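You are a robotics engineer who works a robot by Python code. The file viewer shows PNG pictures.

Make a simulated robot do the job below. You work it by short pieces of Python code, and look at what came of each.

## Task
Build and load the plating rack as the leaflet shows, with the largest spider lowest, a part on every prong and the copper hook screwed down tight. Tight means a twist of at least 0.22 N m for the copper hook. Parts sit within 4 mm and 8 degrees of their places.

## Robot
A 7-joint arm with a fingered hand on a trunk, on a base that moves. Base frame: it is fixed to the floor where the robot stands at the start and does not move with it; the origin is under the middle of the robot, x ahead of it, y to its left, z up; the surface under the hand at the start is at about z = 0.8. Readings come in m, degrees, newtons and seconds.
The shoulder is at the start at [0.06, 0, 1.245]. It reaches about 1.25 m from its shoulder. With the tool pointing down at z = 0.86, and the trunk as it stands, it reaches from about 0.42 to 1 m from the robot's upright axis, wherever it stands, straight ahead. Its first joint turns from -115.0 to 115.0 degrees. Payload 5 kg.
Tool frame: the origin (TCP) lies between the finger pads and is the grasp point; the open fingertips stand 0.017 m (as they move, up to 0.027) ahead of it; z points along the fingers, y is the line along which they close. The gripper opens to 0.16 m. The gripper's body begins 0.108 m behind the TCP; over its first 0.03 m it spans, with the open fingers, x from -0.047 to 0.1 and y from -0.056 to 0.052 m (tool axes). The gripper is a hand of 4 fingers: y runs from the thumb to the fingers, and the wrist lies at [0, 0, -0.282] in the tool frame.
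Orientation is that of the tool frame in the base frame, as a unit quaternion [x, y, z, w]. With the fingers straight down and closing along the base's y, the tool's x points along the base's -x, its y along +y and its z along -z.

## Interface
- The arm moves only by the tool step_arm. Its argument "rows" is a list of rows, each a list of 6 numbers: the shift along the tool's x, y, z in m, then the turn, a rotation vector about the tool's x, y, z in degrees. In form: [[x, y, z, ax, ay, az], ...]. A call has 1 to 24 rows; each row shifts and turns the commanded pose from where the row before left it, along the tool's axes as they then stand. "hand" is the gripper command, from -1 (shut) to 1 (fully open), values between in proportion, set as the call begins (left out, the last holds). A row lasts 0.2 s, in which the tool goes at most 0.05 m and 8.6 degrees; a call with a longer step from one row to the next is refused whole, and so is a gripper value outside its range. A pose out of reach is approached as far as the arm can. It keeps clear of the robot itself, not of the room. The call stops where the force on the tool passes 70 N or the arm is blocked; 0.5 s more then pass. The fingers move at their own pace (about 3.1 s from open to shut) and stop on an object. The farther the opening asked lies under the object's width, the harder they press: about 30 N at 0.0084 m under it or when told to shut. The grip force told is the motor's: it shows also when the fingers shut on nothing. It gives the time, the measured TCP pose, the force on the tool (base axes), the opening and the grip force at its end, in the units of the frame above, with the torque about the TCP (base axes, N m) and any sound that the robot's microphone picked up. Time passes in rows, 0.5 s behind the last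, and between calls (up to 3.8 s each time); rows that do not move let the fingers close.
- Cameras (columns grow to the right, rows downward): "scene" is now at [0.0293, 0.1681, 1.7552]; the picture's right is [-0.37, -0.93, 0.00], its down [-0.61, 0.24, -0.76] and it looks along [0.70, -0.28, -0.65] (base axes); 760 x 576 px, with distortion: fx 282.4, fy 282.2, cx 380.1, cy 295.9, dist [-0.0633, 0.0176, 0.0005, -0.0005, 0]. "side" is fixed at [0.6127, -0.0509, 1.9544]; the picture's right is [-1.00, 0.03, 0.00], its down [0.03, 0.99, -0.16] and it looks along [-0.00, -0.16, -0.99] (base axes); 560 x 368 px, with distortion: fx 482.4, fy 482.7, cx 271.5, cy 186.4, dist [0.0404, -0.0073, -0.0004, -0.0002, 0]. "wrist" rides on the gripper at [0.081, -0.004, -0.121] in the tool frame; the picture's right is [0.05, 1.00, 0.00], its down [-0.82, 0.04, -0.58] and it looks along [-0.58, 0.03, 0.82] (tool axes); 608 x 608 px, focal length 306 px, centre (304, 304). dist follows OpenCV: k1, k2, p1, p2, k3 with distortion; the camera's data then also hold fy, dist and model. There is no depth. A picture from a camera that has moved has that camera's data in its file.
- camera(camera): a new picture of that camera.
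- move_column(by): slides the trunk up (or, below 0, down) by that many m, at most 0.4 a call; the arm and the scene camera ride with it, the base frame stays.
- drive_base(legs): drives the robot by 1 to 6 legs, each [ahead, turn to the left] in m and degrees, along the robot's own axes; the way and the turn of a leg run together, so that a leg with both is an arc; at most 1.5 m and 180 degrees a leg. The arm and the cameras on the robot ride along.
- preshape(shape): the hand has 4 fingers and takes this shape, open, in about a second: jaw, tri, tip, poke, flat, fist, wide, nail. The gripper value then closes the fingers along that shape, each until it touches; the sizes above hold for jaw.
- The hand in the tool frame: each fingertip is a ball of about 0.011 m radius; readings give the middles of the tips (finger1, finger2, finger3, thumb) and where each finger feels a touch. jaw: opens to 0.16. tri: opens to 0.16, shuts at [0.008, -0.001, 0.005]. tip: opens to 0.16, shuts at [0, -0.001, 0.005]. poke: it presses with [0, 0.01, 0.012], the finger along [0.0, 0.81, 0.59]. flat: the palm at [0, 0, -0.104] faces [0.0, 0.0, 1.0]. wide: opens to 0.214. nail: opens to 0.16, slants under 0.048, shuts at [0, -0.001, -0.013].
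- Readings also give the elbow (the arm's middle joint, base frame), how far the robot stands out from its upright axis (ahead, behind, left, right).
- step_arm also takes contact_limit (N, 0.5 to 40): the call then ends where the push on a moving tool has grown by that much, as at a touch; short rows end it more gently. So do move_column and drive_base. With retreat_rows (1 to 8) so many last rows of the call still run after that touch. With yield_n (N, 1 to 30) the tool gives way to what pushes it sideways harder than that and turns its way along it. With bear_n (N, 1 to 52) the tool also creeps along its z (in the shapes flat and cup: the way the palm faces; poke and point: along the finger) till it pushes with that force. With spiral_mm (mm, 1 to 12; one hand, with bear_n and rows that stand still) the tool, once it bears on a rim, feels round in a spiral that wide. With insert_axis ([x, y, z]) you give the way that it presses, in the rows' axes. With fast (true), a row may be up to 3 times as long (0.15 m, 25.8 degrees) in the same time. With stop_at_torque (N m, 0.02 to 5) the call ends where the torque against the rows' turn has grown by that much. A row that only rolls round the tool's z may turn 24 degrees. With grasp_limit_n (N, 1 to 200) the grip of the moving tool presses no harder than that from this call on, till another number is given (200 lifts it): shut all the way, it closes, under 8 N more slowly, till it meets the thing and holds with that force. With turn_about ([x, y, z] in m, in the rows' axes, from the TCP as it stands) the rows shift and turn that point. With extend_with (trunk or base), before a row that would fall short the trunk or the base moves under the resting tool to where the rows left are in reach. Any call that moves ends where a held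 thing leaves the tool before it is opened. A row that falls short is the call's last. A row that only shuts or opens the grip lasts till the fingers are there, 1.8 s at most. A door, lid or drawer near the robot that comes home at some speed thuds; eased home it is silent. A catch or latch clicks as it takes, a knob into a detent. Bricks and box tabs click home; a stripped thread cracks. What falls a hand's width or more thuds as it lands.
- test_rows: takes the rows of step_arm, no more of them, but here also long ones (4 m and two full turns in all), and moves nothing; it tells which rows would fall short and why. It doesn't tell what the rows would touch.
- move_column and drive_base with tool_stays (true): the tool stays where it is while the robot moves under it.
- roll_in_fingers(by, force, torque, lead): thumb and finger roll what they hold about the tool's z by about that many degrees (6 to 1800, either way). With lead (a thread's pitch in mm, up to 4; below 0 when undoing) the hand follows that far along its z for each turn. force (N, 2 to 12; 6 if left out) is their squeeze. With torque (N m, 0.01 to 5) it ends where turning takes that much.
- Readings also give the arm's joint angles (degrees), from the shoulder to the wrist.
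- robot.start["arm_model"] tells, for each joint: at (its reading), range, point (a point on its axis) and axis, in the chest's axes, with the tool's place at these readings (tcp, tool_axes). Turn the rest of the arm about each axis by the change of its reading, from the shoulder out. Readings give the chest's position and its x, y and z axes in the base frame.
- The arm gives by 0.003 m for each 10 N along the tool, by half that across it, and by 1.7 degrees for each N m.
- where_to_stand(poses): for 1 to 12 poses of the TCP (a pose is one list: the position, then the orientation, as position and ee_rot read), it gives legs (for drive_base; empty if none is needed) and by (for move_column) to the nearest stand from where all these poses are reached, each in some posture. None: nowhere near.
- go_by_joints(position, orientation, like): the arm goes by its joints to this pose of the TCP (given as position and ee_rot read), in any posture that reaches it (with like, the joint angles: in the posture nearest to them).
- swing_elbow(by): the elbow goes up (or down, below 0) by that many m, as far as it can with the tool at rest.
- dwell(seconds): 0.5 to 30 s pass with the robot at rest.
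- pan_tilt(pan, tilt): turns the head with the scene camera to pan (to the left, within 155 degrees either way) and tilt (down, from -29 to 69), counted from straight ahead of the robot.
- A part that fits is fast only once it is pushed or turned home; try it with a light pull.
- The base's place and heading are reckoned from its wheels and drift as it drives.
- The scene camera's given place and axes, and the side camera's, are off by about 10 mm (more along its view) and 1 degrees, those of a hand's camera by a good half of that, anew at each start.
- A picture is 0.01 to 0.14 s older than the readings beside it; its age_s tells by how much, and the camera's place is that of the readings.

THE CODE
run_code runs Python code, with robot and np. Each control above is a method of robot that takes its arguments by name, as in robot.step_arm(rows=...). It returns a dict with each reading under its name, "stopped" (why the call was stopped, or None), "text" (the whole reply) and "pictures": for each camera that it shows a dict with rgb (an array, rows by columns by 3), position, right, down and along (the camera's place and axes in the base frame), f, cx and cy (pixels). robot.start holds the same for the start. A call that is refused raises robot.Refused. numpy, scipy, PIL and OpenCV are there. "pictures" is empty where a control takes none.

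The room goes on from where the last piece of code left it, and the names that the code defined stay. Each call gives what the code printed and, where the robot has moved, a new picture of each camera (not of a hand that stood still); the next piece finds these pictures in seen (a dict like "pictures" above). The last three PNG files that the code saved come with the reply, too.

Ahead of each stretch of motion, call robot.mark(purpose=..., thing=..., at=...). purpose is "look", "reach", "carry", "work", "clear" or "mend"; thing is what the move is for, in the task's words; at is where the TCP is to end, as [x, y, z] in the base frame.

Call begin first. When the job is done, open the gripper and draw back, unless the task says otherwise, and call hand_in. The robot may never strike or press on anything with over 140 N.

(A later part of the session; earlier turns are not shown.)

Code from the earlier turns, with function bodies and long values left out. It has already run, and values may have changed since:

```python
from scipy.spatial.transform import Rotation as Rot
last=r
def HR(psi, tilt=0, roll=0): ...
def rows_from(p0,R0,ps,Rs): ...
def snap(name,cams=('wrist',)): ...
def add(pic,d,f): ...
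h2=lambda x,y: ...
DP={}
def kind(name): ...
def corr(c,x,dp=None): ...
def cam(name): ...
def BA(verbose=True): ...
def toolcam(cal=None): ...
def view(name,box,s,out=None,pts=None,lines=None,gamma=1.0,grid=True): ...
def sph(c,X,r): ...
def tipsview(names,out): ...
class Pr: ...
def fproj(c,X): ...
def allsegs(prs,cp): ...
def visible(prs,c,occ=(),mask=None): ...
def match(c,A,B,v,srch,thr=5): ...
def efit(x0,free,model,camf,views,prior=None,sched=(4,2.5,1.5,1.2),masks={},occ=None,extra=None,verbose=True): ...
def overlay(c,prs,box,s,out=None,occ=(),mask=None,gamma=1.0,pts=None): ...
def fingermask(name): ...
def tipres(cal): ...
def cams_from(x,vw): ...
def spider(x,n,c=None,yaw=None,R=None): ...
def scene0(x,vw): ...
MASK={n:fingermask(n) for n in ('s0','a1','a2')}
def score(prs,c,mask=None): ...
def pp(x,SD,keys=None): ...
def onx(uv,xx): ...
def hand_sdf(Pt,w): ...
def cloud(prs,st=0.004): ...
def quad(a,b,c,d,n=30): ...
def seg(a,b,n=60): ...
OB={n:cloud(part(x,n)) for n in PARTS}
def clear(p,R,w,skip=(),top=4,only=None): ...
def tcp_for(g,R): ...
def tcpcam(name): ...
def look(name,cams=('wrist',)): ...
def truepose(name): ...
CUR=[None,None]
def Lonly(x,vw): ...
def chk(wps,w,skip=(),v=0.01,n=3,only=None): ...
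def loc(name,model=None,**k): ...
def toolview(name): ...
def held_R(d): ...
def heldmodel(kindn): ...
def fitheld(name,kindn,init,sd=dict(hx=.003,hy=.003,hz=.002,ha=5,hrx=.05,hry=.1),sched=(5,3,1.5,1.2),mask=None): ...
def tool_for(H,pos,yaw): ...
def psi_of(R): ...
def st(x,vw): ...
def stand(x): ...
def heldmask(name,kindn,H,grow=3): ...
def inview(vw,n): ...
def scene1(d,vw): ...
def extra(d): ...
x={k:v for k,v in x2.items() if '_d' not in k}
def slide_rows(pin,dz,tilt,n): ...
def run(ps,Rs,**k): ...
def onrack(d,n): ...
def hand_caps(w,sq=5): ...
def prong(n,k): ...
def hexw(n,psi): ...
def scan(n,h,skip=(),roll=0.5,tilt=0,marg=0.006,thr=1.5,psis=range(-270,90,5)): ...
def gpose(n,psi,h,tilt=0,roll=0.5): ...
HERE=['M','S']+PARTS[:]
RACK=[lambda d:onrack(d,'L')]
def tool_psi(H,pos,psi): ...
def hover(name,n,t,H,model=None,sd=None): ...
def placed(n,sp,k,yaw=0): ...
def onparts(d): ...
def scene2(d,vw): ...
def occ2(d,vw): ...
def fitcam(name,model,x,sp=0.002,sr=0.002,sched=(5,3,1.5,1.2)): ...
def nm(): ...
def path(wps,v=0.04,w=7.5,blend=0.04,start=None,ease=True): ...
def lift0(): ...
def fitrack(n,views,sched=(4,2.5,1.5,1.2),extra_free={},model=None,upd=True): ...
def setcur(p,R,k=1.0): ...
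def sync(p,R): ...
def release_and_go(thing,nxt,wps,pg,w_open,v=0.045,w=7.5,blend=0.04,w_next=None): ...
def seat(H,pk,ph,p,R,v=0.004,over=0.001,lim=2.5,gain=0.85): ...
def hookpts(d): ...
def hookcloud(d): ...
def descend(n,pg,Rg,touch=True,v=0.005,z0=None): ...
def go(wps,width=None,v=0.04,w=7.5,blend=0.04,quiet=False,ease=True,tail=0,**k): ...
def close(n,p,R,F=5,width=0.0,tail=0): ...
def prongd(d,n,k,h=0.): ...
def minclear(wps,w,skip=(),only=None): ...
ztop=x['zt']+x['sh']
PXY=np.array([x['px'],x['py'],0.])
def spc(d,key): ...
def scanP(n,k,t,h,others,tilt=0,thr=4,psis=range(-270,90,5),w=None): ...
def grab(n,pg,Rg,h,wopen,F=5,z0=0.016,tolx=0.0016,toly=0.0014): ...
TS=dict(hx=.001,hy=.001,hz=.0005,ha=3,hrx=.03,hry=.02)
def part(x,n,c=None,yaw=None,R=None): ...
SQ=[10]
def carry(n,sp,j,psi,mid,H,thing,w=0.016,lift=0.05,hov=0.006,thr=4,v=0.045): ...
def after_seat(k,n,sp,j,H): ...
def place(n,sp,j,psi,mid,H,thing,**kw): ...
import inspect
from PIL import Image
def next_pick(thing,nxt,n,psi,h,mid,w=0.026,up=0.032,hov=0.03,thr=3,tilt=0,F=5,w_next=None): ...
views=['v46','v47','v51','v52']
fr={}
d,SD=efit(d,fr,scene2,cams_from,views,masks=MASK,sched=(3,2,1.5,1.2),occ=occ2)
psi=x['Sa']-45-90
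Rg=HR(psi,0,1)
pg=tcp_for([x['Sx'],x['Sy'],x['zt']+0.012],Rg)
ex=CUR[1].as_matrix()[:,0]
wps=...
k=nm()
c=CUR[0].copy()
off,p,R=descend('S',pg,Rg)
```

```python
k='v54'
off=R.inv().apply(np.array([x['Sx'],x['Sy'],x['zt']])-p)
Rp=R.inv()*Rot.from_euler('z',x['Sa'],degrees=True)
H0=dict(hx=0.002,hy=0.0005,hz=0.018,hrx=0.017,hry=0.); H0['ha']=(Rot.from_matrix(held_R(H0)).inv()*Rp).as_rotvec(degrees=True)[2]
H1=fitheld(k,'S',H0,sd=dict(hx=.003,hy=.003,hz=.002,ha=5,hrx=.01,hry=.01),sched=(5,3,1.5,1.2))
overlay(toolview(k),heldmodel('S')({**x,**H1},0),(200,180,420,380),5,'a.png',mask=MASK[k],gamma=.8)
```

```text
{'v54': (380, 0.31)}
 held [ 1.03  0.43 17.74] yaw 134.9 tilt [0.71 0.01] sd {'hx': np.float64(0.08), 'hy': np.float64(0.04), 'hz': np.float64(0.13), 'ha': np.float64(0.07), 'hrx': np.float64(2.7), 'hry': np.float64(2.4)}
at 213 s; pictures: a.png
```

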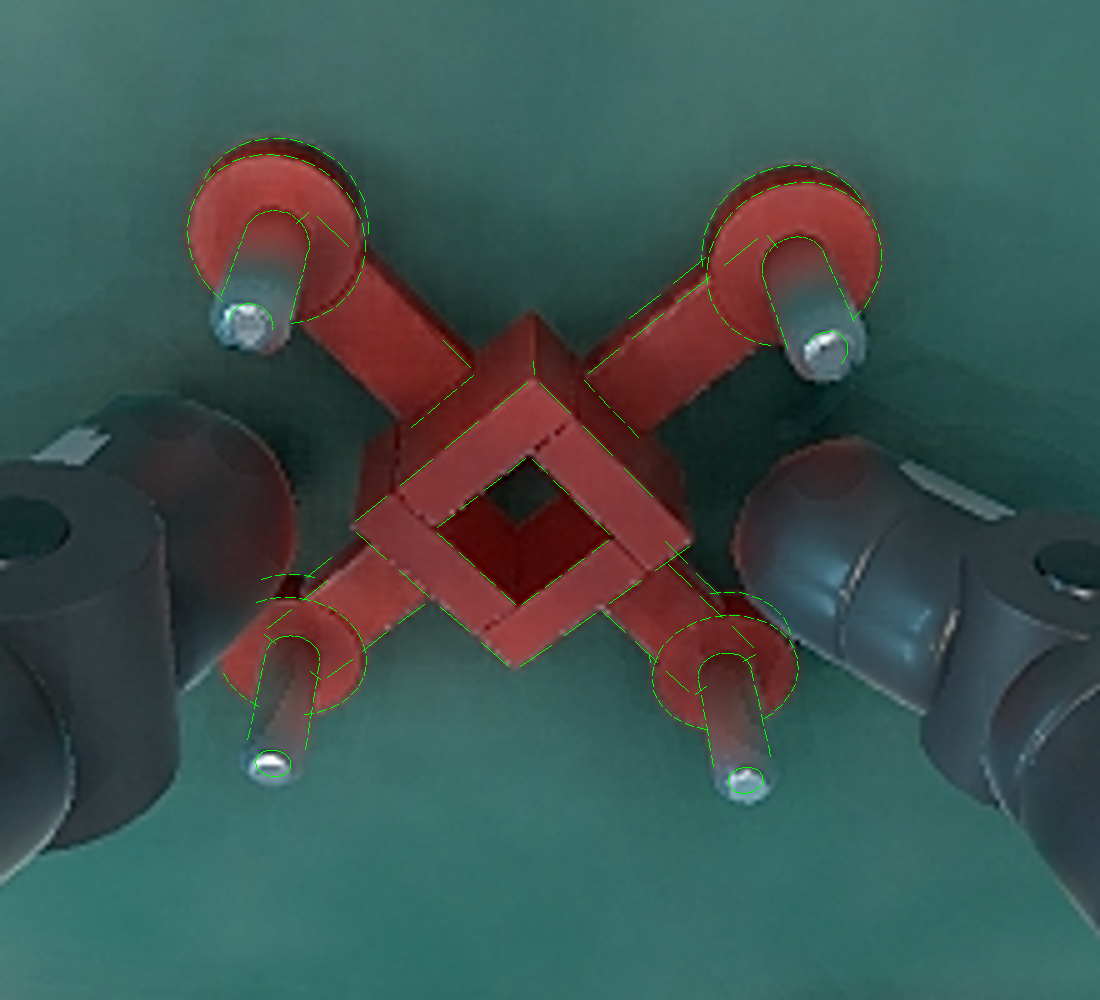

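```python
p=np.array([x['Sx'],x['Sy'],x['zt']])-R.apply([H1['hx'],H1['hy'],H1['hz']]); sync(p,R); print(p)
go([(CUR[0]+R.apply([0.0007,0.0003,0]),CUR[1])],width=0.0,grasp_limit_n=10,tail=4); print(last['fingertips'])
HERE.remove('S'); OB.pop('S'); SQ[0]=10
k=nm(); look(k); H=fitheld(k,'S',H1,sd=dict(hx=.002,hy=.002,hz=.001,ha=5,hrx=.03,hry=.05),sched=(4,2.5,1.5,1.2))
overlay(toolview(k),heldmodel('S')({**x,**H},0),(200,180,420,380),5,'a.png',mask=MASK[k],gamma=.8)
```

```text
[ 0.8528 -0.4218  0.819 ]
t 215.5 pos [0.853, -0.4214, 0.82] F [0.7, -0.1, -0.1] T [-0.02, 0.0, 0.03] w 0.0305 gf 9.9 stop  rows 5 err [ 0.2 -0.4  0.9] [ 0.04 -0.05  0.03] J [21.7, 75.6, -15.7, 50.7, 19.5, 55.1, -54.4]
   ['mean force: [-0.43, 0.04, 0.02]', 'touch: [-, [0.0006, 0.0171, 0.0071], -, [0.0002, -0.0191, 0.004]]']
[[0.03, 0.1027, 0.0017], [-0.0002, 0.025, 0.0056], [-0.0294, 0.096, 0.0043], [-0.0004, -0.0276, 0.0046]]
v56 cam-derived tcp [ 0.8531 -0.4217  0.8182] diff to reading (tool axes, mm) [-0.3 -0.   1.8] [-0.05 -0.08  0.07]
{'v56': (320, 0.33)}
 held [-0.4  -0.56 17.47] yaw 135.1 tilt [0.71 0.14] sd {'hx': np.float64(0.09), 'hy': np.float64(0.04), 'hz': np.float64(0.14), 'ha': np.float64(0.08), 'hrx': np.float64(3.34), 'hry': np.float64(2.8)}
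at 216 s; pictures: scene, wrist, side, a.png
```

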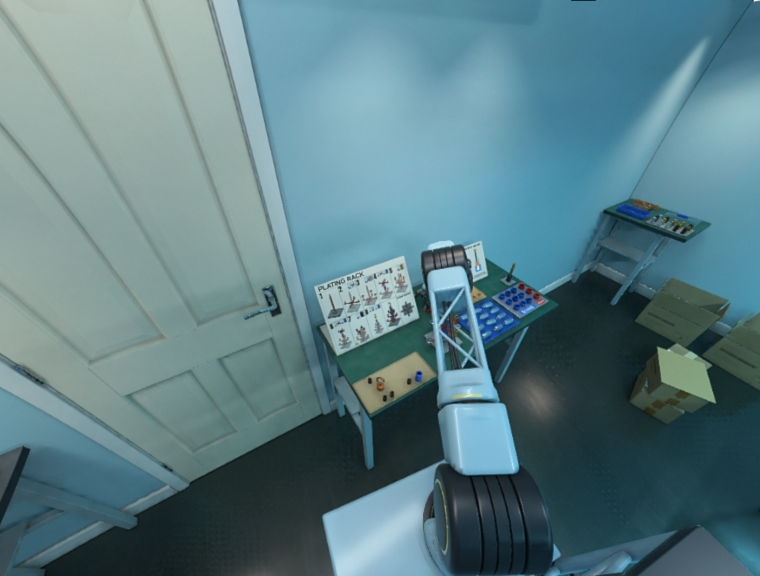

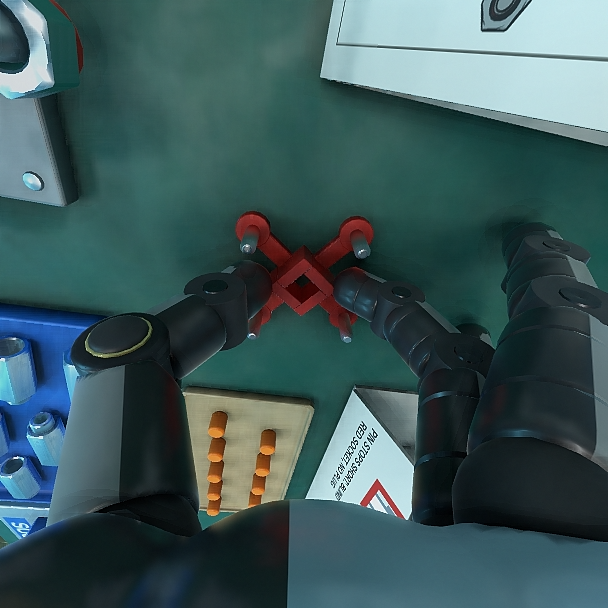

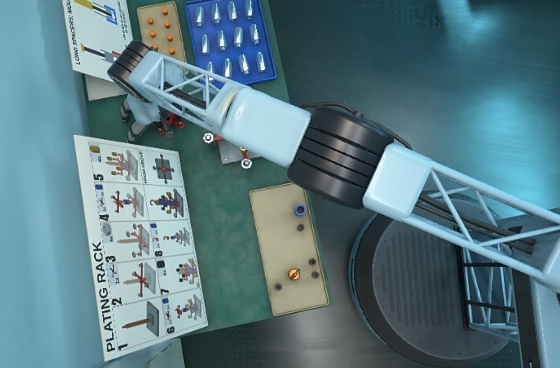

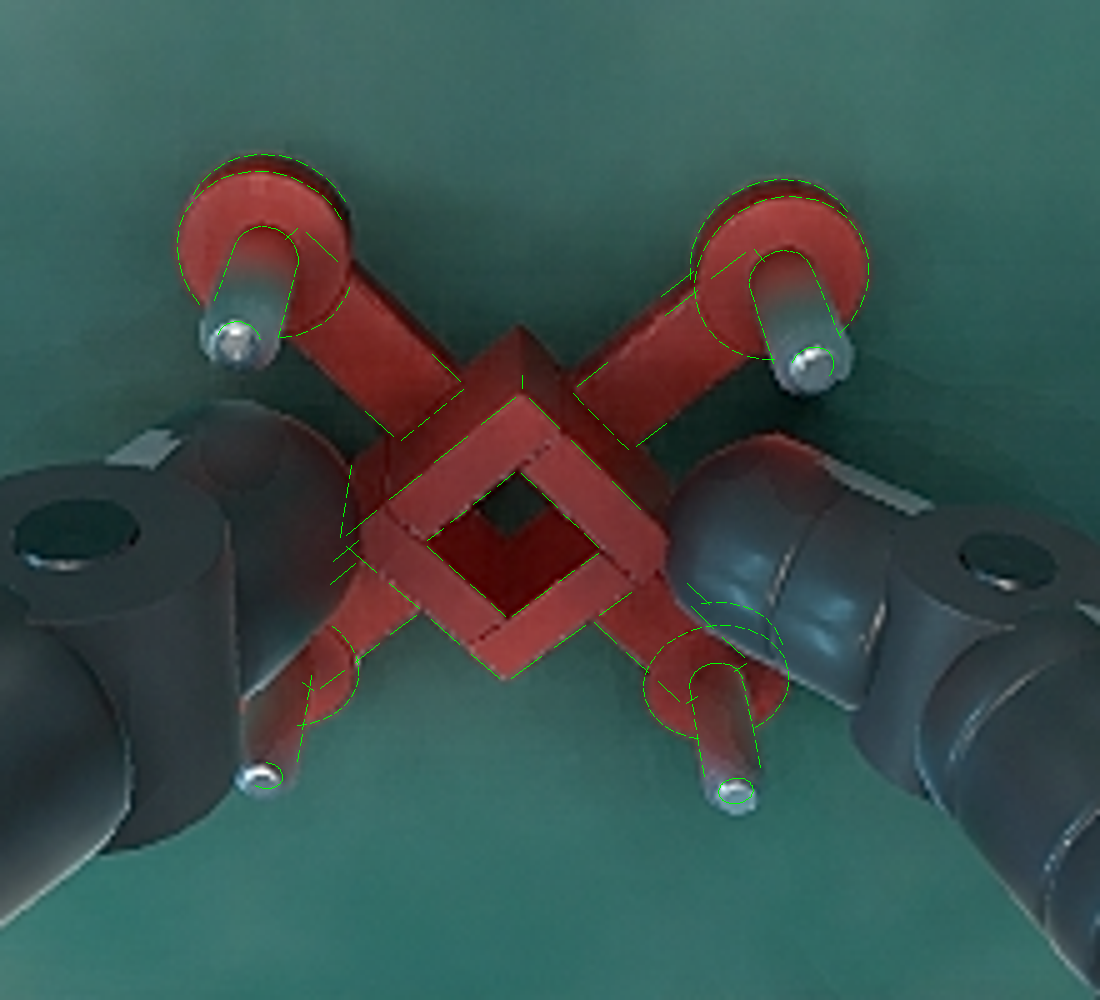

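```python
pt,Rt=tool_for(H,PXY+[0,0,ztop+0.008],99.64); print(psi_of(Rt))
wps=[(CUR[0]+[0,0,0.016],CUR[1],0.008),(CUR[0]+[-0.005,0,0.09],CUR[1]),(np.array([0.77,-0.40,1.055]),HR(-52,0,1)),(pt+[0,0,0.026],Rt),(pt,Rt,0.009)]
mc=minclear(wps,0.035,skip=('rim',)); print(mc)
rows,ps,Rs=path(wps,0.01,3,start=tuple(CUR))
print(min((np.linalg.norm(Q-(p+R.apply([H['hx'],H['hy'],H['hz']])),axis=1).min()-0.046,k_) for p,R in list(zip(ps,Rs))[3:-12] for k_,Q in OB.items() if k_!='rim'))
assert mc[0]>5
robot.mark(purpose='carry',thing='small spider',at=[float(a) for a in PXY+[0,0,0.9428+H['hz']]])
go(wps,v=0.04)
k=nm(); H,p,R=hover(k,'M','S',H,sd=dict(hx=.002,hy=.002,hz=.001,ha=4,hrx=.03,hry=.06))
hole=p+R.apply([H['hx'],H['hy'],H['hz']]); ax=R.apply(held_R(H)[:,2]); print('post - hole',np.round((PXY+[0,0,ztop]-hole)*1e3,1),'axis',np.round(np.degrees(ax[:2]),1),'yaw',H['ha']+psi_of(R))
```

```text
-35.43593286253262
(5.1, 'leaflet', 'spare+12', 15, 41)
(np.float64(0.03410797032381434), 'stand')
t 219.0 pos [0.6713, -0.3694, 1.0391] F [-0.3, -0.3, -0.8] T [-0.02, 0.01, -0.01] w 0.0305 gf 10.1 stop  rows 15 err [0.1 0.3 0.4] [0.31 0.02 0.16] J [24.7, 39.3, -9.7, 94.1, 9.7, 47.4, -93.5]
   ['touch: [-, [-0.0004, 0.0173, 0.0061], -, [0.0003, -0.0176, 0.0043]]']
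v57 cam-derived tcp [ 0.6715 -0.3707  1.0385] diff to reading (tool axes, mm) [-0.9 -0.9  0.6] [-0.06 -0.12  0.11]
{'v57': (371, 0.32)}
 held [-0.47 -0.63 17.76] yaw 135.0 tilt [0.56 0.37] sd {'hx': np.float64(0.09), 'hy': np.float64(0.04), 'hz': np.float64(0.14), 'ha': np.float64(0.07), 'hrx': np.float64(3.01), 'hry': np.float64(2.57)}
{'v57': (330, 0.33)}
 cam shift mm [-2.01  0.31 -0.23] deg [-0.   -0.1   0.08]
 true [ 0.6698 -0.3703  1.0384] vs CUR [-1.4 -0.6 -0.3] vs reading [-1.5 -0.9 -0.7] [ 0.29 -0.21  0.13]
post - hole [ 1.3  0.6 -7.4] axis [-0.1 -0.5] yaw 99.71362087269128
at 219 s; pictures: scene, wrist, side, a.png
```

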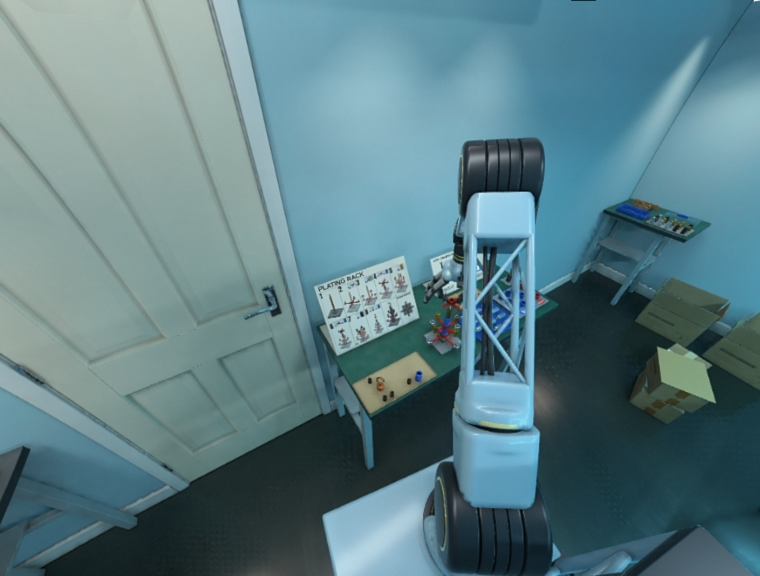

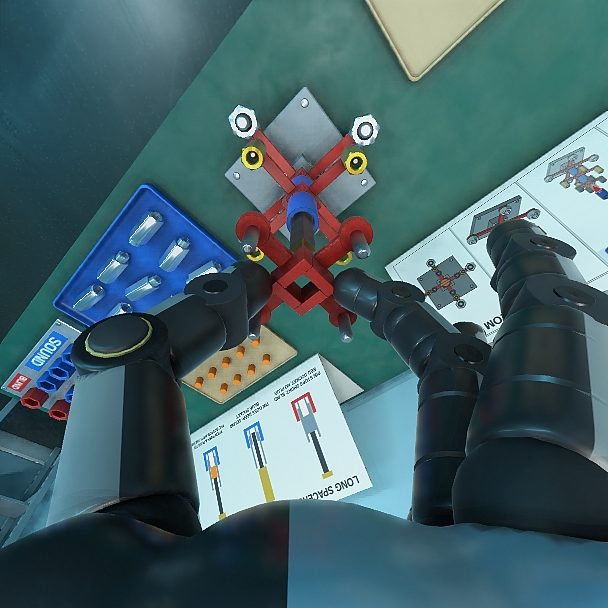

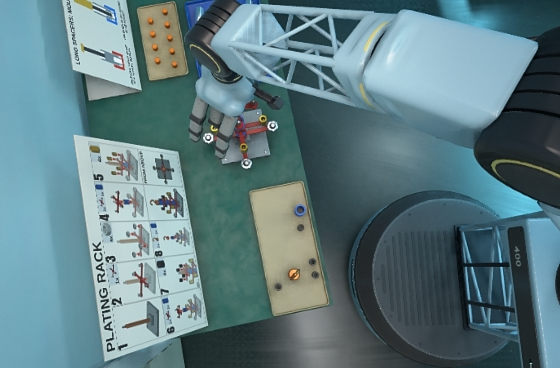

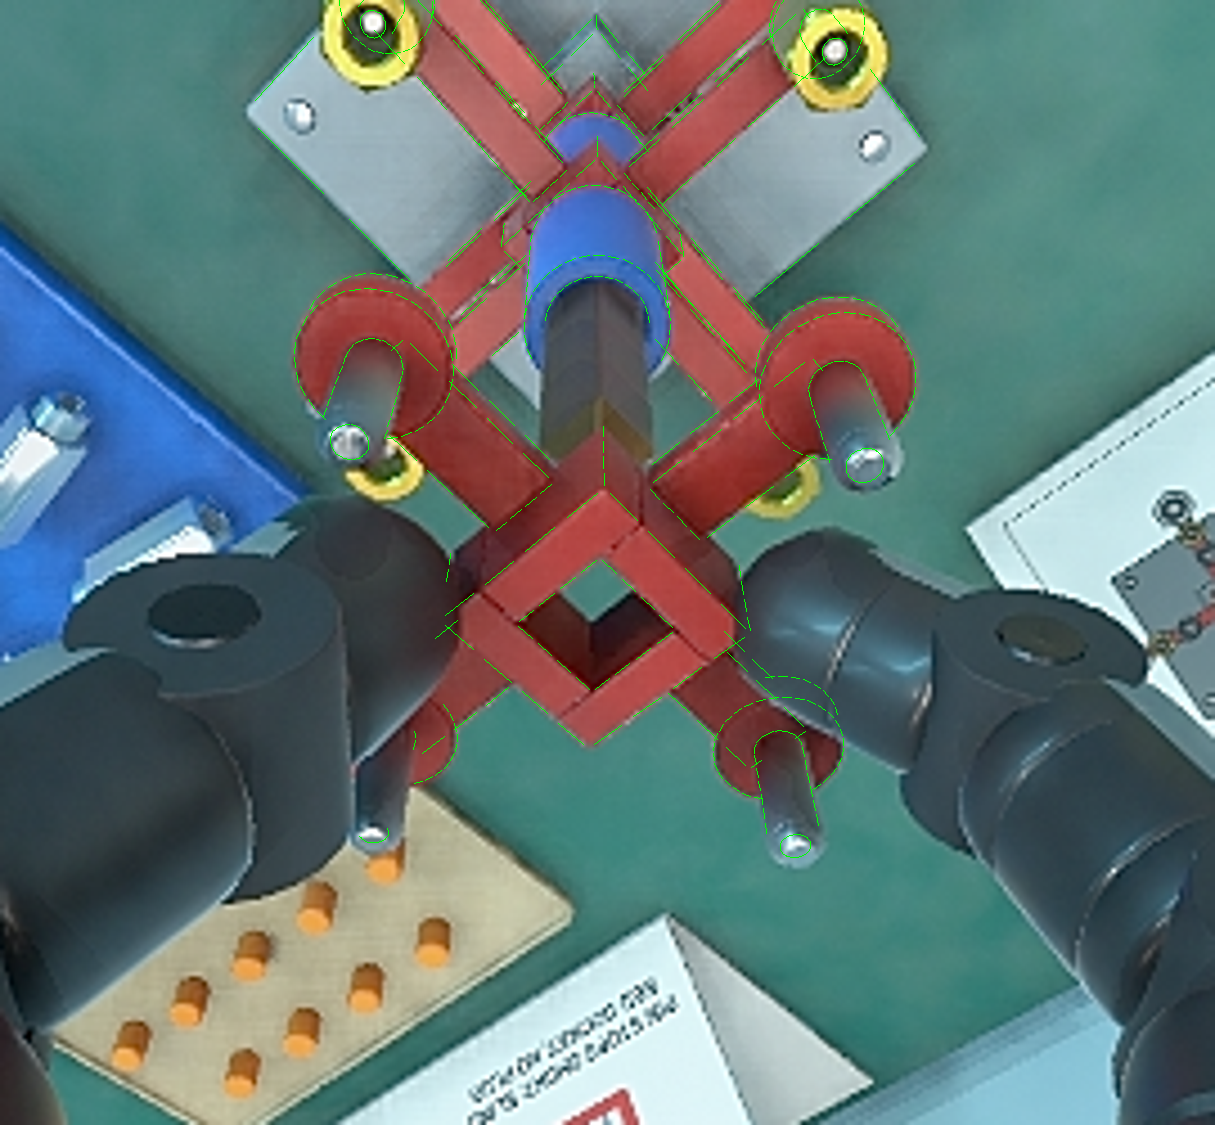

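```python
x['Sz']=x['s2z']+0.040
dv=PXY+[0,0,x['Sz']]-hole; dv[:2]*=0.75
sync(p,R); t=CUR[0]+dv
go([(np.r_[t[:2],CUR[0][2]-0.006],CUR[1]),(t+[0,0,-0.001],CUR[1])],v=0.006,contact_limit=4,blend=0.002)
k=nm(); H2,p,R=hover(k,'M','S',H,sd=dict(hx=.002,hy=.002,hz=.001,ha=4,hrx=.03,hry=.06))
hole=p+R.apply([H2['hx'],H2['hy'],H2['hz']]); ax=R.apply(held_R(H2)[:,2]); print('seat - hole',np.round((PXY+[0,0,x['Sz']]-hole)*1e3,1),'axis',np.round(np.degrees(ax[:2]),1),'yaw',H2['ha']+psi_of(R))
```

```text
t 223.2 pos [0.6723, -0.369, 0.9612] F [-1.5, -0.3, 1.8] T [0.02, 0.02, 0.01] w 0.0301 gf 10.1 stop stopped in row 15: the force on the tool changed by as much as was asked; t rows 15 err [1.5 0.8 1.6] [ 0.18 -0.02  0.12] J [25.8, 45.2, -8.0, 94.7, 10.2, 40.8, -94.0]
   ['touch: [-, [0.0001, 0.0162, 0.0056], -, [0.0, -0.0181, 0.0037]]']
v58 cam-derived tcp [ 0.6728 -0.3704  0.9596] diff to reading (tool axes, mm) [-1.2 -0.9  1.6] [0.1  0.13 0.08]
{'v58': (335, 0.34)}
 held [-0.34 -0.71 17.72] yaw 135.2 tilt [0.61 0.27] sd {'hx': np.float64(0.09), 'hy': np.float64(0.05), 'hz': np.float64(0.15), 'ha': np.float64(0.08), 'hrx': np.float64(3.15), 'hry': np.float64(2.82)}
{'v58': (295, 0.4)}
 cam shift mm [-0.99  0.49  0.87] deg [ 0.02 -0.01  0.07]
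 true [ 0.6718 -0.3698  0.9605] vs CUR [-0.5 -0.8 -0.7] vs reading [-0.5 -0.8 -0.7] [0.19 0.13 0.11]
seat - hole [-0.5  0.1  0.1] axis [ 0.1 -0.4] yaw 99.93754371893621
at 223 s; pictures: scene, wrist, side, a.png
```

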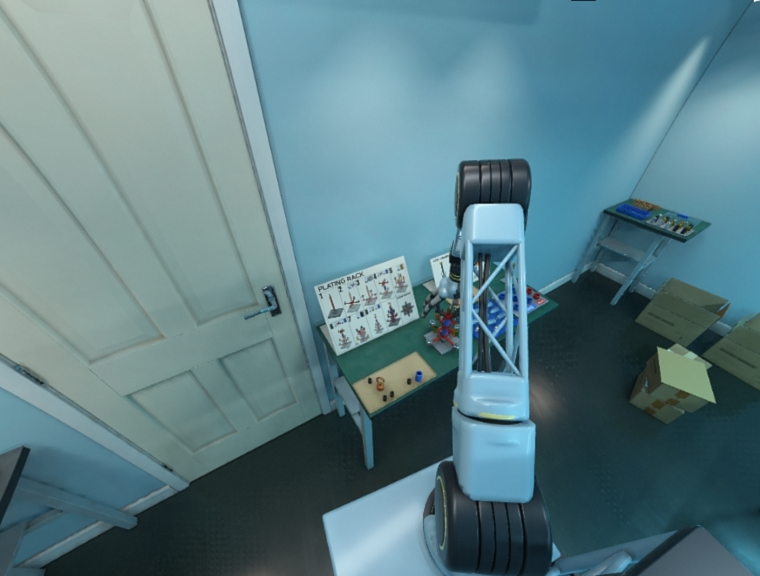

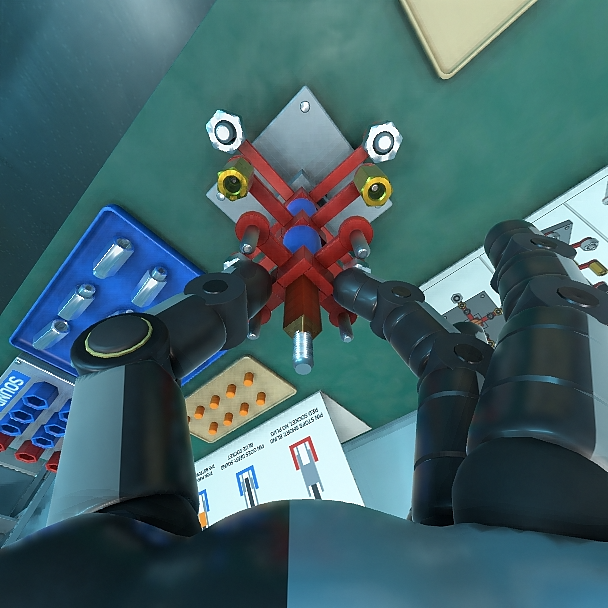

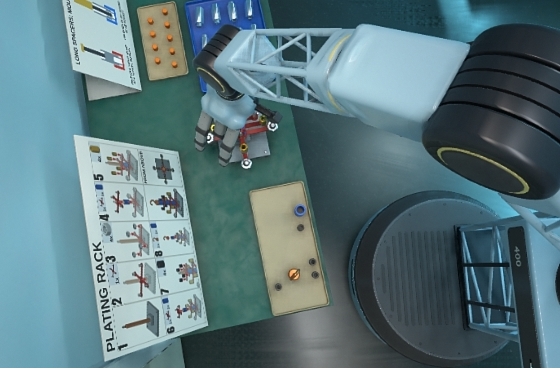

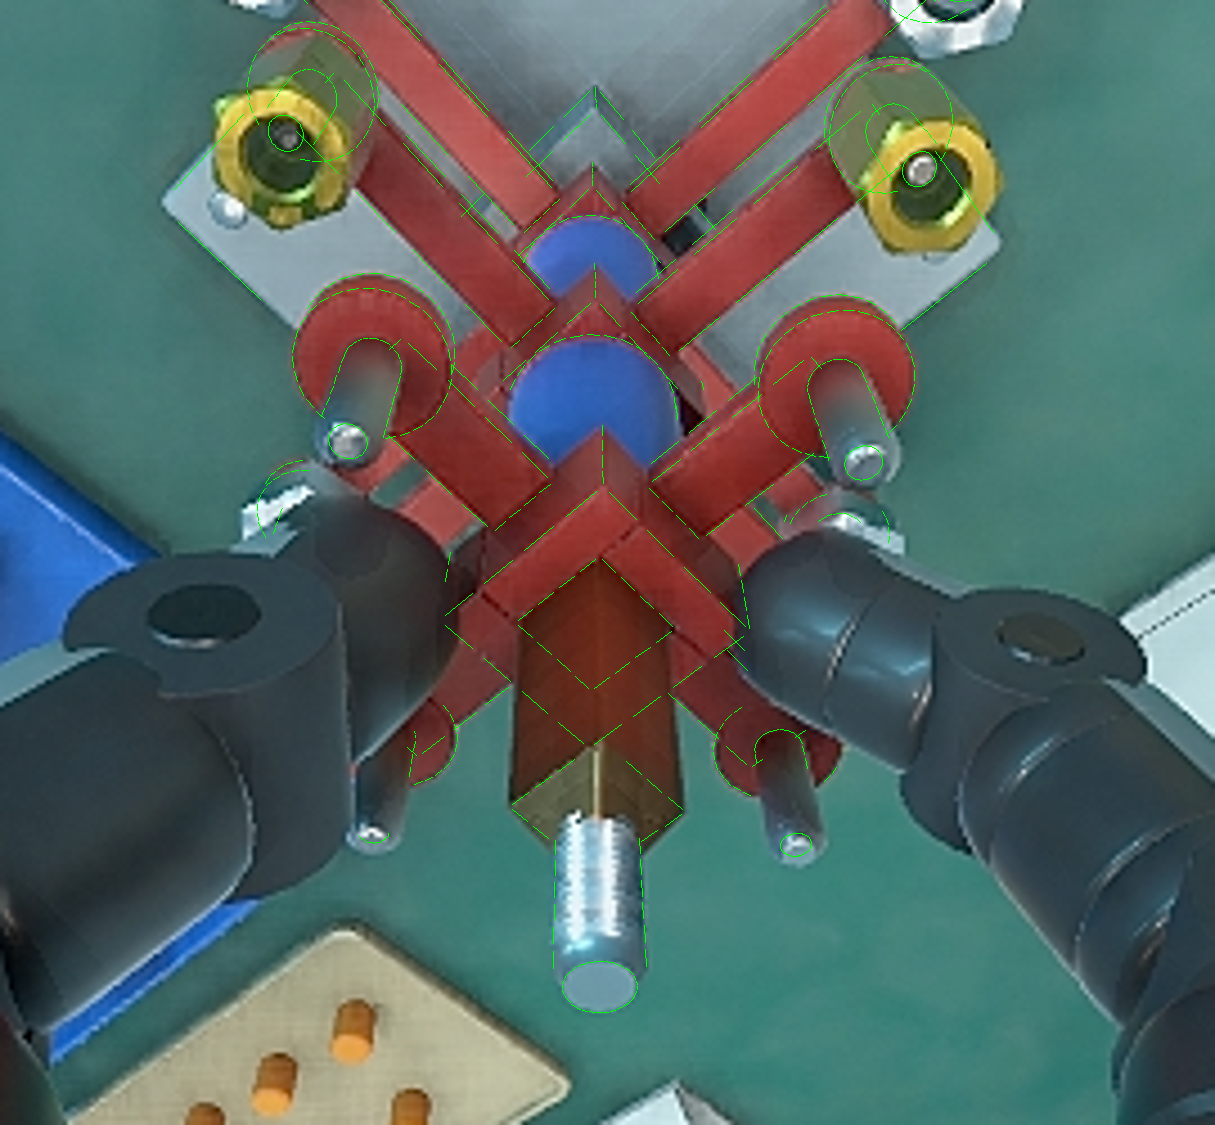

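```python
x.update(Sx=0.6716,Sy=-0.3703,Sa=9.9,Srx=0.,Sry=0.)
RACK.append(lambda d:onrack(d,'S')); OB['S']=cloud(onrack(x,'S')); PH=x['Sh']-x['armh']; print(PH)
c=CUR[0].copy(); sync(p,R); CUR[0]=c+0.6*(p-c)
SQ[0]=5
for n in ('bk1','bk2','bk3','bk4'): scan(n,0.015,skip=('rim',),marg=0.010,psis=range(-190,50,10),thr=4)
SQ[0]=10
for j in range(4): scanP('S',j,'bk1',0.015,[i for i in range(4) if i!=j],psis=range(-190,50,10),w=0.026)
```

```text
0.018702587246678046
bk1 -130(0):7.3 sp1/fin2 | -120(0):11.9 sp1/fin2 | -110(0):16.0 sp1/fin2 | -100(0):20.1 sp1/fin2 | -90(0):23.3 sp1/thumb2 | -80(0):19.5 sp1/thumb2 | -70(0):15.5 sp1/thumb2 | -60(0):11.5 sp1/thumb2 | -50(0):7.2 sp1/thumb2
bk2 -120(0):5.0 bk3/thumb2 | -110(0):9.0 bk3/thumb2 | -100(0):11.1 hook/fin1 | -90(0):4.3 hook/fin1
bk3 -50(0):6.4 bk4/spareC-12 | -40(0):5.1 bk2/thumb2
bk4 -190(0):8.2 bk1/spare-12 | -180(0):14.5 hook/fin2 | -170(0):18.6 hook/fin2 | -160(0):22.7 hook/fin2 | -150(0):26.5 hook/fin2 | -140(0):25.7 hook/thumb2 | -130(0):21.7 hook/thumb2 | -120(0):17.6 hook/thumb2 | -110(0):12.8 hook/thumb1 | -100(0):7.3 hook/thumb1 | -10(0):8.0 hook/thumb2 | 0(0):12.4 hook/thumb2 | 10(0):16.6 hook/thumb2 | 20(0):20.6 hook/thumb2 | 30(0):24.5 hook/thumb2 | 40(0):27.8 hook/fin2
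S 0 -190:7 on3/fin | -180:13 S/fin | -170:15 S/thu | -160:11 S/thu | -150:7 S/thu | -10:7 S/thu | 0:11 S/thu | 10:15 S/thu | 20:13 S/fin | 30:7 on1/fin
S 1 -100:7 on0/fin | -90:13 S/fin | -80:15 S/thu | -70:11 S/thu | -60:7 S/thu
S 2 -190:7 S/thu | -180:11 S/thu | -170:15 S/thu | -160:13 S/fin | -150:7 on3/fin | -10:7 on1/fin | 0:13 S/fin | 10:15 S/thu | 20:11 S/thu | 30:7 S/thu
S 3 -100:7 S/thu | -90:11 S/thu | -80:15 S/thu | -70:13 S/fin | -60:7 on0/fin
at 223 s; pictures: none, as the robot has not moved
```

```python
ex=CUR[1].as_matrix()[:,0]
mid=[(CUR[0]+[0,0,0.045]+ex*0.055,HR(-38,0,0.7)),(np.array([0.565,-0.21,0.955]),HR(-68,0,0.5))]
H=next_pick('small spider','black bush','bk1',-85,0.015,mid,w=0.043,up=0.034,w_next=0.026)
```

```text
min clearance (3.6, 'S', 'thumb2', 0, 42) at grasp [(25.9, 'sp1', 'thumb2'), (60.3, 'hook', 'cam')]
released: w 0.042 F [0.9, 0.9, -1.0] None []
t 227.8 pos [0.5364, -0.1419, 0.8549] F [0.2, 0.7, 0.0] T [-0.02, 0.03, -0.03] w 0.042 gf 0.0 stop  rows 13 err [-0.5 -1.1 -0.4] [-0.02 -0.15  0.03] J [9.4, 43.0, -8.3, 127.2, 31.3, 11.2, -51.1]
v59 cam-derived tcp [ 0.5371 -0.143   0.8537] diff to reading (tool axes, mm) [-1.1  0.6  1.2] [ 0.08 -0.09  0.14]
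{'v59': (299, 0.3)}
 cam shift mm [-0.41  0.93  0.01] deg [ 0.01  0.12 -0.03]
 true [ 0.5363 -0.142   0.8537] vs CUR [-0.5 -1.2 -1.6] [-0.09  0.05 -0.15]
t 229.4 pos [0.5388, -0.1404, 0.8251] F [0.3, -0.3, 0.4] T [0.02, 0.01, -0.03] w 0.0247 gf 0.1 stop  rows 6 err [ 1.9  0.4 -0.2] [-0.02 -0.15  0.03] J [11.1, 46.4, -5.9, 125.9, 31.6, 8.5, -51.4]
   ['touch: [-, -, -, [-0.0078, -0.0299, 0.0182]]']
v60 cam-derived tcp [ 0.5399 -0.1413  0.825 ] diff to reading (tool axes, mm) [-1.   1.1  0.1] [ 0.02 -0.05  0.04]
{'v60': (167, 0.28)}
 cam shift mm [-0.75  1.22  0.88] deg [ 0.08  0.08 -0.03]
 true [ 0.539  -0.1399  0.8257] vs CUR [2.1 0.9 0.5] [ 0.02 -0.06 -0.04]
pinch point error in tool [-0.8 -2.5  0.5]
t 230.0 pos [0.537, -0.1406, 0.8263] F [-1.2, -0.7, -0.5] T [-0.01, 0.0, -0.04] w 0.0265 gf 0.0 stop  rows 1 err [2.2 1.  1.1] [-0.09 -0.23  0.03] J [11.4, 46.2, -5.7, 126.4, 31.5, 8.2, -51.6]
v61 cam-derived tcp [ 0.5366 -0.1412  0.8263] diff to reading (tool axes, mm) [-0.6 -0.5  0. ] [0.09 0.06 0.1 ]
{'v61': (150, 0.28)}
 cam shift mm [-0.27  0.67  0.56] deg [ 0.08  0.04 -0.01]
 true [ 0.5362 -0.1404  0.8267] vs CUR [1.4 1.2 1.5] [ 0.04 -0.11 -0.08]
pinch point error in tool [-0.5  0.3  1.4]
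t 231.7 pos [0.5371, -0.1406, 0.8262] F [0.7, 0.3, 0.2] T [0.02, -0.01, -0.01] w 0.0082 gf 4.8 stop  rows 2 err [2.3 1.  1. ] [-0.02 -0.15  0.03] J [11.4, 46.2, -5.7, 126.4, 31.5, 8.2, -51.6]
   ['mean force: [-0.1, 0.1, 0.55]', 'touch: [-, [-0.0007, 0.0074, 0.0055], -, [0.0002, -0.0082, 0.0052]]']
[[0.03, 0.108, -0.0028], [0.0005, 0.0151, 0.0074], [-0.03, 0.1096, -0.0029], [0.0003, -0.018, 0.0051]]
v62 cam-derived tcp [ 0.5366 -0.1413  0.8262] diff to reading (tool axes, mm) [-0.6 -0.5  0. ] [ 0.04 -0.03  0.1 ]
{'v62': (0, None)}
 held [-0.5  -0.67 21.44] yaw 85.1 tilt [ 0.61 -0.03] sd {'hx': np.float64(1.0), 'hy': np.float64(1.0), 'hz': np.float64(0.5), 'ha': np.float64(3.0), 'hrx': np.float64(30.0), 'hry': np.float64(20.0)}
at 232 s; pictures: scene, wrist, side, a.png
```

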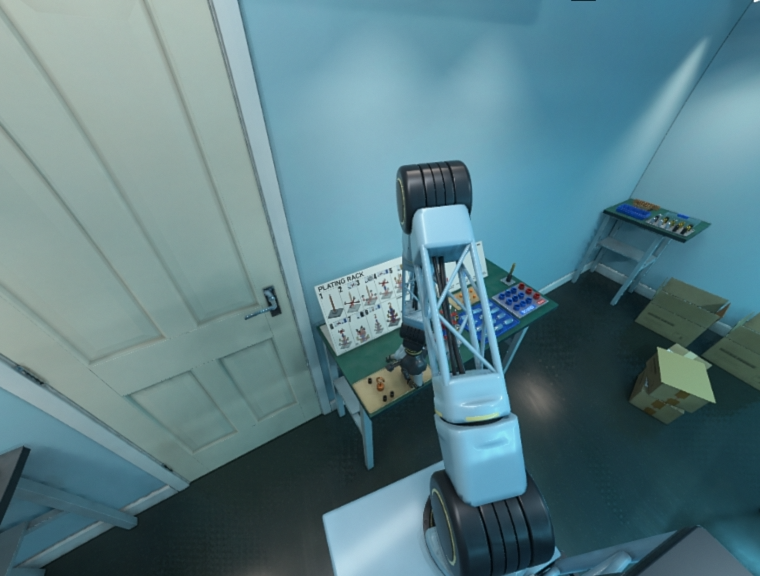

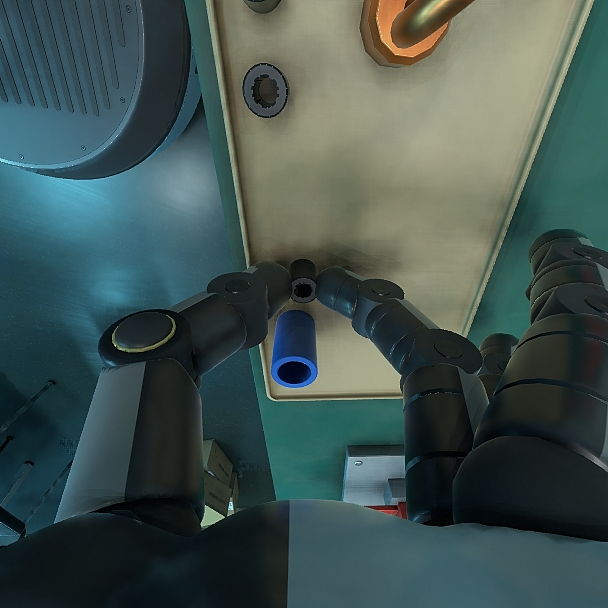

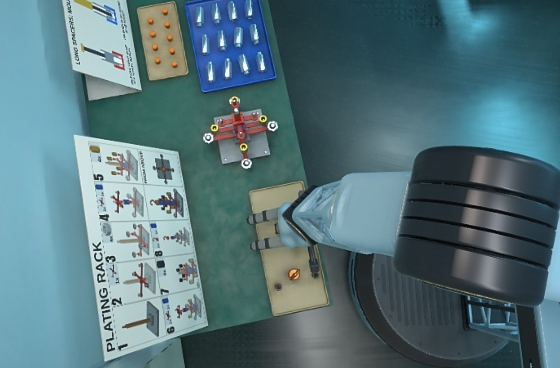

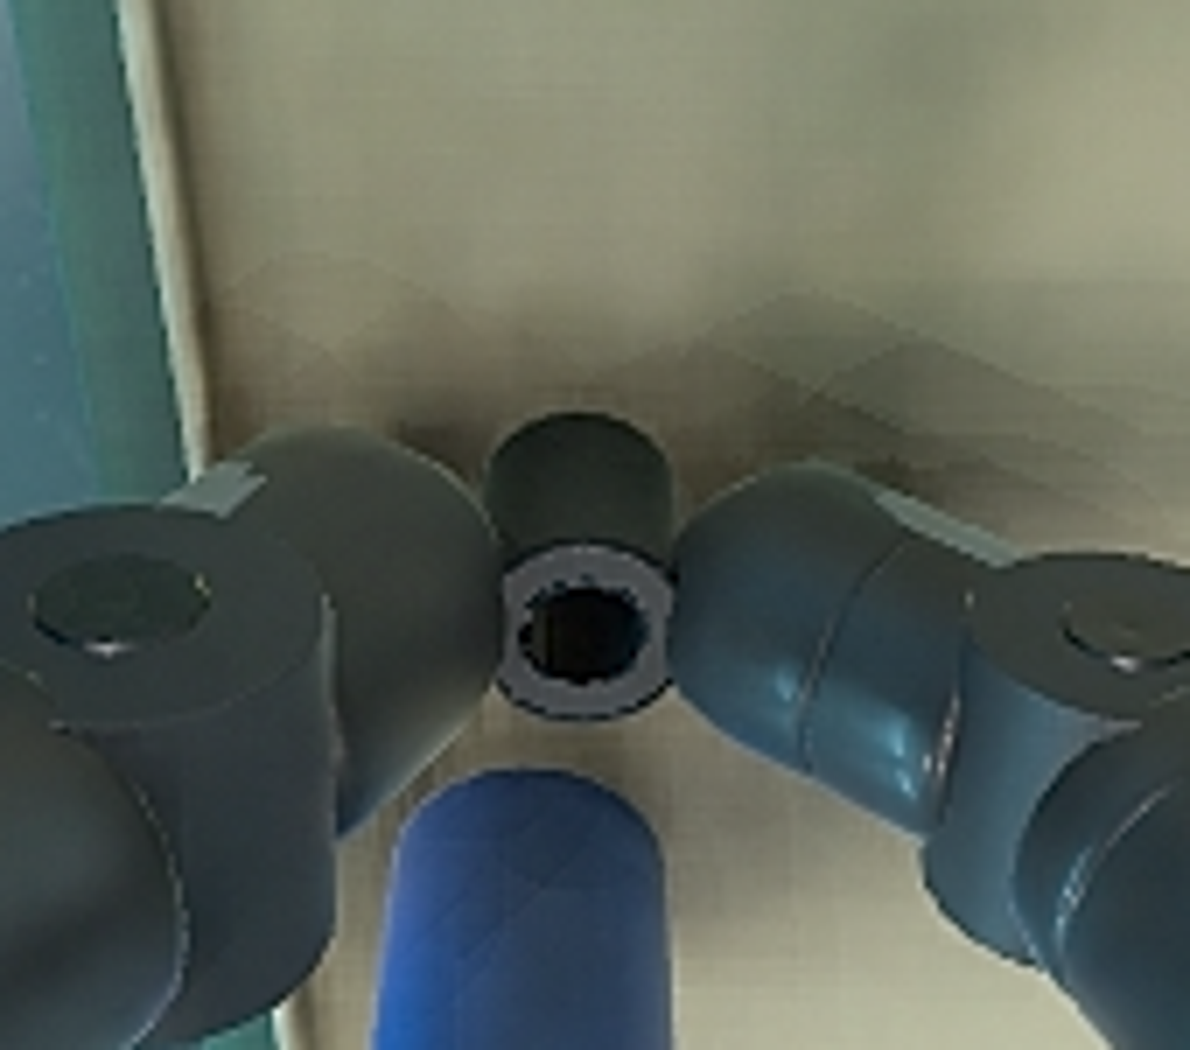

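```python
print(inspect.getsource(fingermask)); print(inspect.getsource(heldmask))
m=MASK['v45']; m2=MASK['v62']
Image.fromarray(np.hstack([m[200:400,200:400],m2[200:400,200:400]]).astype(np.uint8)*255).resize((1200,600)).save('b.png')
```

```text
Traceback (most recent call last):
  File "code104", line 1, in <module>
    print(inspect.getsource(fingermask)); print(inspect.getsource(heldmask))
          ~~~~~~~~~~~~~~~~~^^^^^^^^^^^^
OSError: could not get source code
at 232 s; pictures: none, as the robot has not moved
```

```python
m=MASK['v45']; m2=MASK['v62']; m3=MASK['v46']
Image.fromarray(np.hstack([m[200:400,200:400],m3[200:400,200:400],m2[200:400,200:400]]).astype(np.uint8)*255).resize((1500,500)).save('b.png')
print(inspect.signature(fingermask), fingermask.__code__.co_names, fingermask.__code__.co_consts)
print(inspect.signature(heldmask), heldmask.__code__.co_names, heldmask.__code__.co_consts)
```

```text
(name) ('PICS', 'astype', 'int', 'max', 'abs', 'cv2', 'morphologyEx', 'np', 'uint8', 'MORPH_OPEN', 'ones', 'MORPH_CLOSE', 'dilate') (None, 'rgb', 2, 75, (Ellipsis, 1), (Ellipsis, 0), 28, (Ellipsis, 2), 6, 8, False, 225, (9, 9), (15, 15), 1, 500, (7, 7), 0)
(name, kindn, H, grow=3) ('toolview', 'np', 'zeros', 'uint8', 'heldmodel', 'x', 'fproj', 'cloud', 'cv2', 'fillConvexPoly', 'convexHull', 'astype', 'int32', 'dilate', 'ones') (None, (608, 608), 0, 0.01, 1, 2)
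at 232 s; pictures: b.png
```

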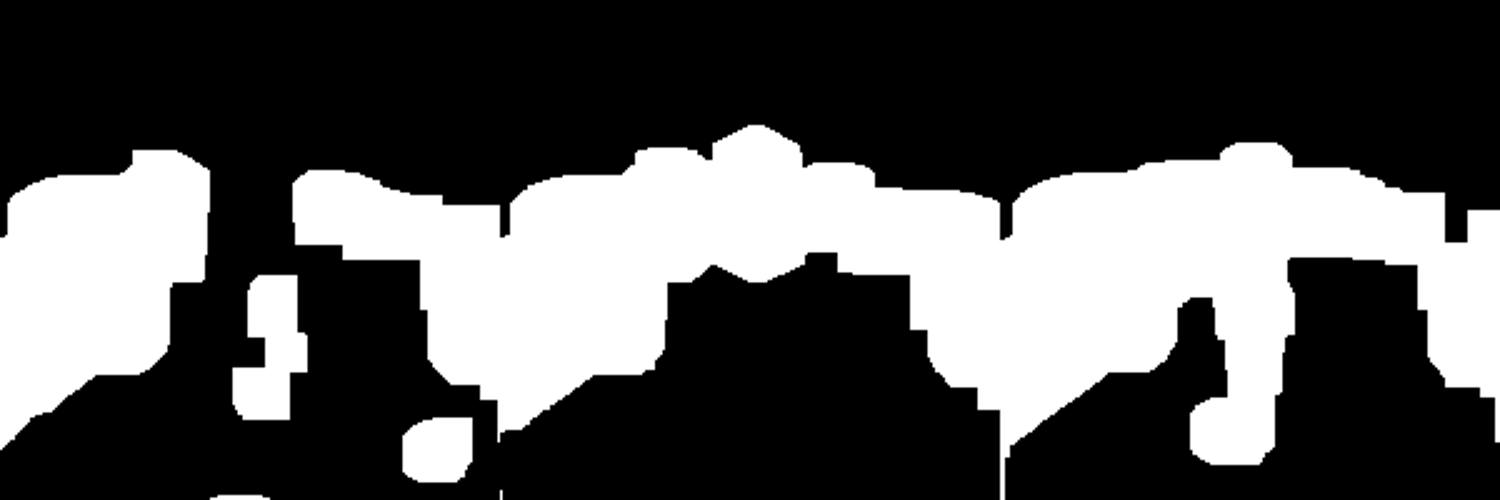

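```python
import cv2
_fm0=fingermask; BK=[True]
def fingermask(name):
    m=_fm0(name).copy()
    if BK[0] and last['grip_width']<0.016:
        mm=m.astype(np.uint8); mm[235:335,278:330]=0
        cv2.circle(mm,(268,284),26,1,-1); cv2.circle(mm,(336,287),23,1,-1); m=mm.astype(bool)
    return m
k='v62'; MASK[k]=fingermask(k)
H=fitheld(k,'bk1',H,sd=TS,sched=(3,1.5,1.2))
overlay(toolview(k),heldmodel('bk1')({**x,**H},0),(260,240,350,330),12,'a.png',mask=MASK[k],gamma=.6)
```

```text
{'v62': (61, 0.2)}
 held [-0.89 -0.58 21.25] yaw 85.1 tilt [1.71 0.39] sd {'hx': np.float64(0.26), 'hy': np.float64(0.14), 'hz': np.float64(0.42), 'ha': np.float64(3.0), 'hrx': np.float64(9.13), 'hry': np.float64(7.58)}
at 232 s; pictures: a.png
```

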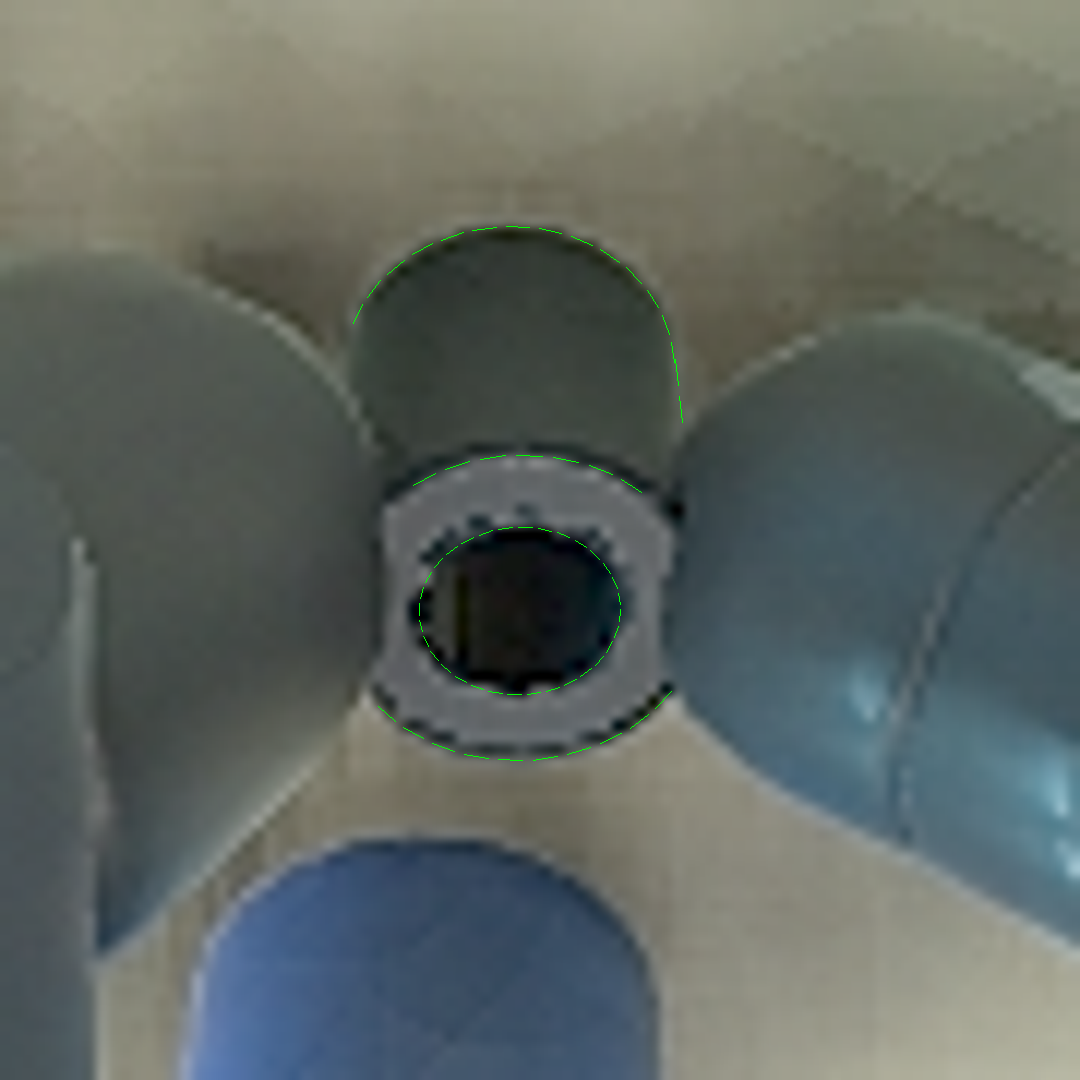

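```python
pk=prong('S',3)
mid=[(np.array([0.61,-0.29,1.045]),HR(-82,0,0.5)),(np.array([pk[0]-0.004,pk[1]-0.006,1.058]),HR(-80,0,0.5))]
res=place('bk1','S',3,-80,mid,H,'black bush',lift=0.08)
```

```text
min clearance (16.7, 'S', 'thumb2', 51, 52)
part clearance (np.float64(0.016716604645489824), 'sp1')
t 235.4 pos [0.6786, -0.4035, 0.996] F [-0.3, -0.2, 0.2] T [-0.02, 0.02, 0.01] w 0.0082 gf 4.9 stop  rows 16 err [1.1 1.1 2.6] [-0.09  0.11 -0.19] J [19.2, 45.5, -20.9, 91.6, 22.1, 45.5, -59.6]
   ['touch: [-, [-0.0002, 0.0072, 0.0048], -, [-0.001, -0.0078, 0.0049]]']
v63 cam-derived tcp [ 0.6777 -0.4043  0.9937] diff to reading (tool axes, mm) [-0.6 -1.   2.3] [-0.11  0.06 -0.15]
{'v63': (65, 0.19)}
 held [-0.99 -0.52 21.37] yaw 85.1 tilt [1.71 0.21] sd {'hx': np.float64(0.26), 'hy': np.float64(0.14), 'hz': np.float64(0.42), 'ha': np.float64(3.0), 'hrx': np.float64(8.98), 'hry': np.float64(7.65)}
{'v63': (724, 0.4)}
 cam shift mm [0.71 0.53 1.39] deg [-0.03  0.16  0.08]
 true [ 0.6782 -0.4038  0.9951] vs CUR [0.7 0.9 1.6] vs reading [-0.4 -0.3 -0.9] [-0.05  0.18  0.04]
{'v63': (729, 0.4)}
Sx 671.72±0.06; Sy -370.19±0.09; Sz 943.65±0.28; Sa 10.00±0.07; Srx 1.32±3.39; Sry -7.70±3.04
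prong - hole mm [ -0.8  -0.8 -25.9] part axis deg [0.2 0.3]
correction mm [ -0.8  -0.8 -25.9]
t 237.5 pos [0.6774, -0.4062, 0.9697] F [0.0, -0.3, 0.8] T [-0.03, -0.01, -0.03] w 0.0082 gf 5.0 stop  rows 9 err [-0.4 -2.   1. ] [-0.06  0.05 -0.22] J [19.9, 47.5, -19.9, 91.6, 22.7, 43.5, -60.1]
   ['touch: [-, [0.0, 0.0069, 0.0054], -, [-0.0016, -0.0082, 0.0043]]']
v64 cam-derived tcp [ 0.6789 -0.4052  0.9671] diff to reading (tool axes, mm) [0.7 1.6 2.6] [ 0.01  0.1  -0.09]
{'v64': (56, 0.23)}
 held [-1.09 -0.68 21.4 ] yaw 85.1 tilt [2.35 0.08] sd {'hx': np.float64(0.29), 'hy': np.float64(0.19), 'hz': np.float64(0.43), 'ha': np.float64(3.0), 'hrx': np.float64(11.66), 'hry': np.float64(10.21)}
{'v64': (648, 0.4)}
Sx 671.52±0.06; Sy -370.14±0.09; Sz 942.99±0.23; Sa 10.50±0.07; Srx 9.71±2.96; Sry -1.43±2.48
seat error mm [ 0.1 -0.3 -0.2]
at 238 s; pictures: scene, wrist, side, b.png, a.png
```

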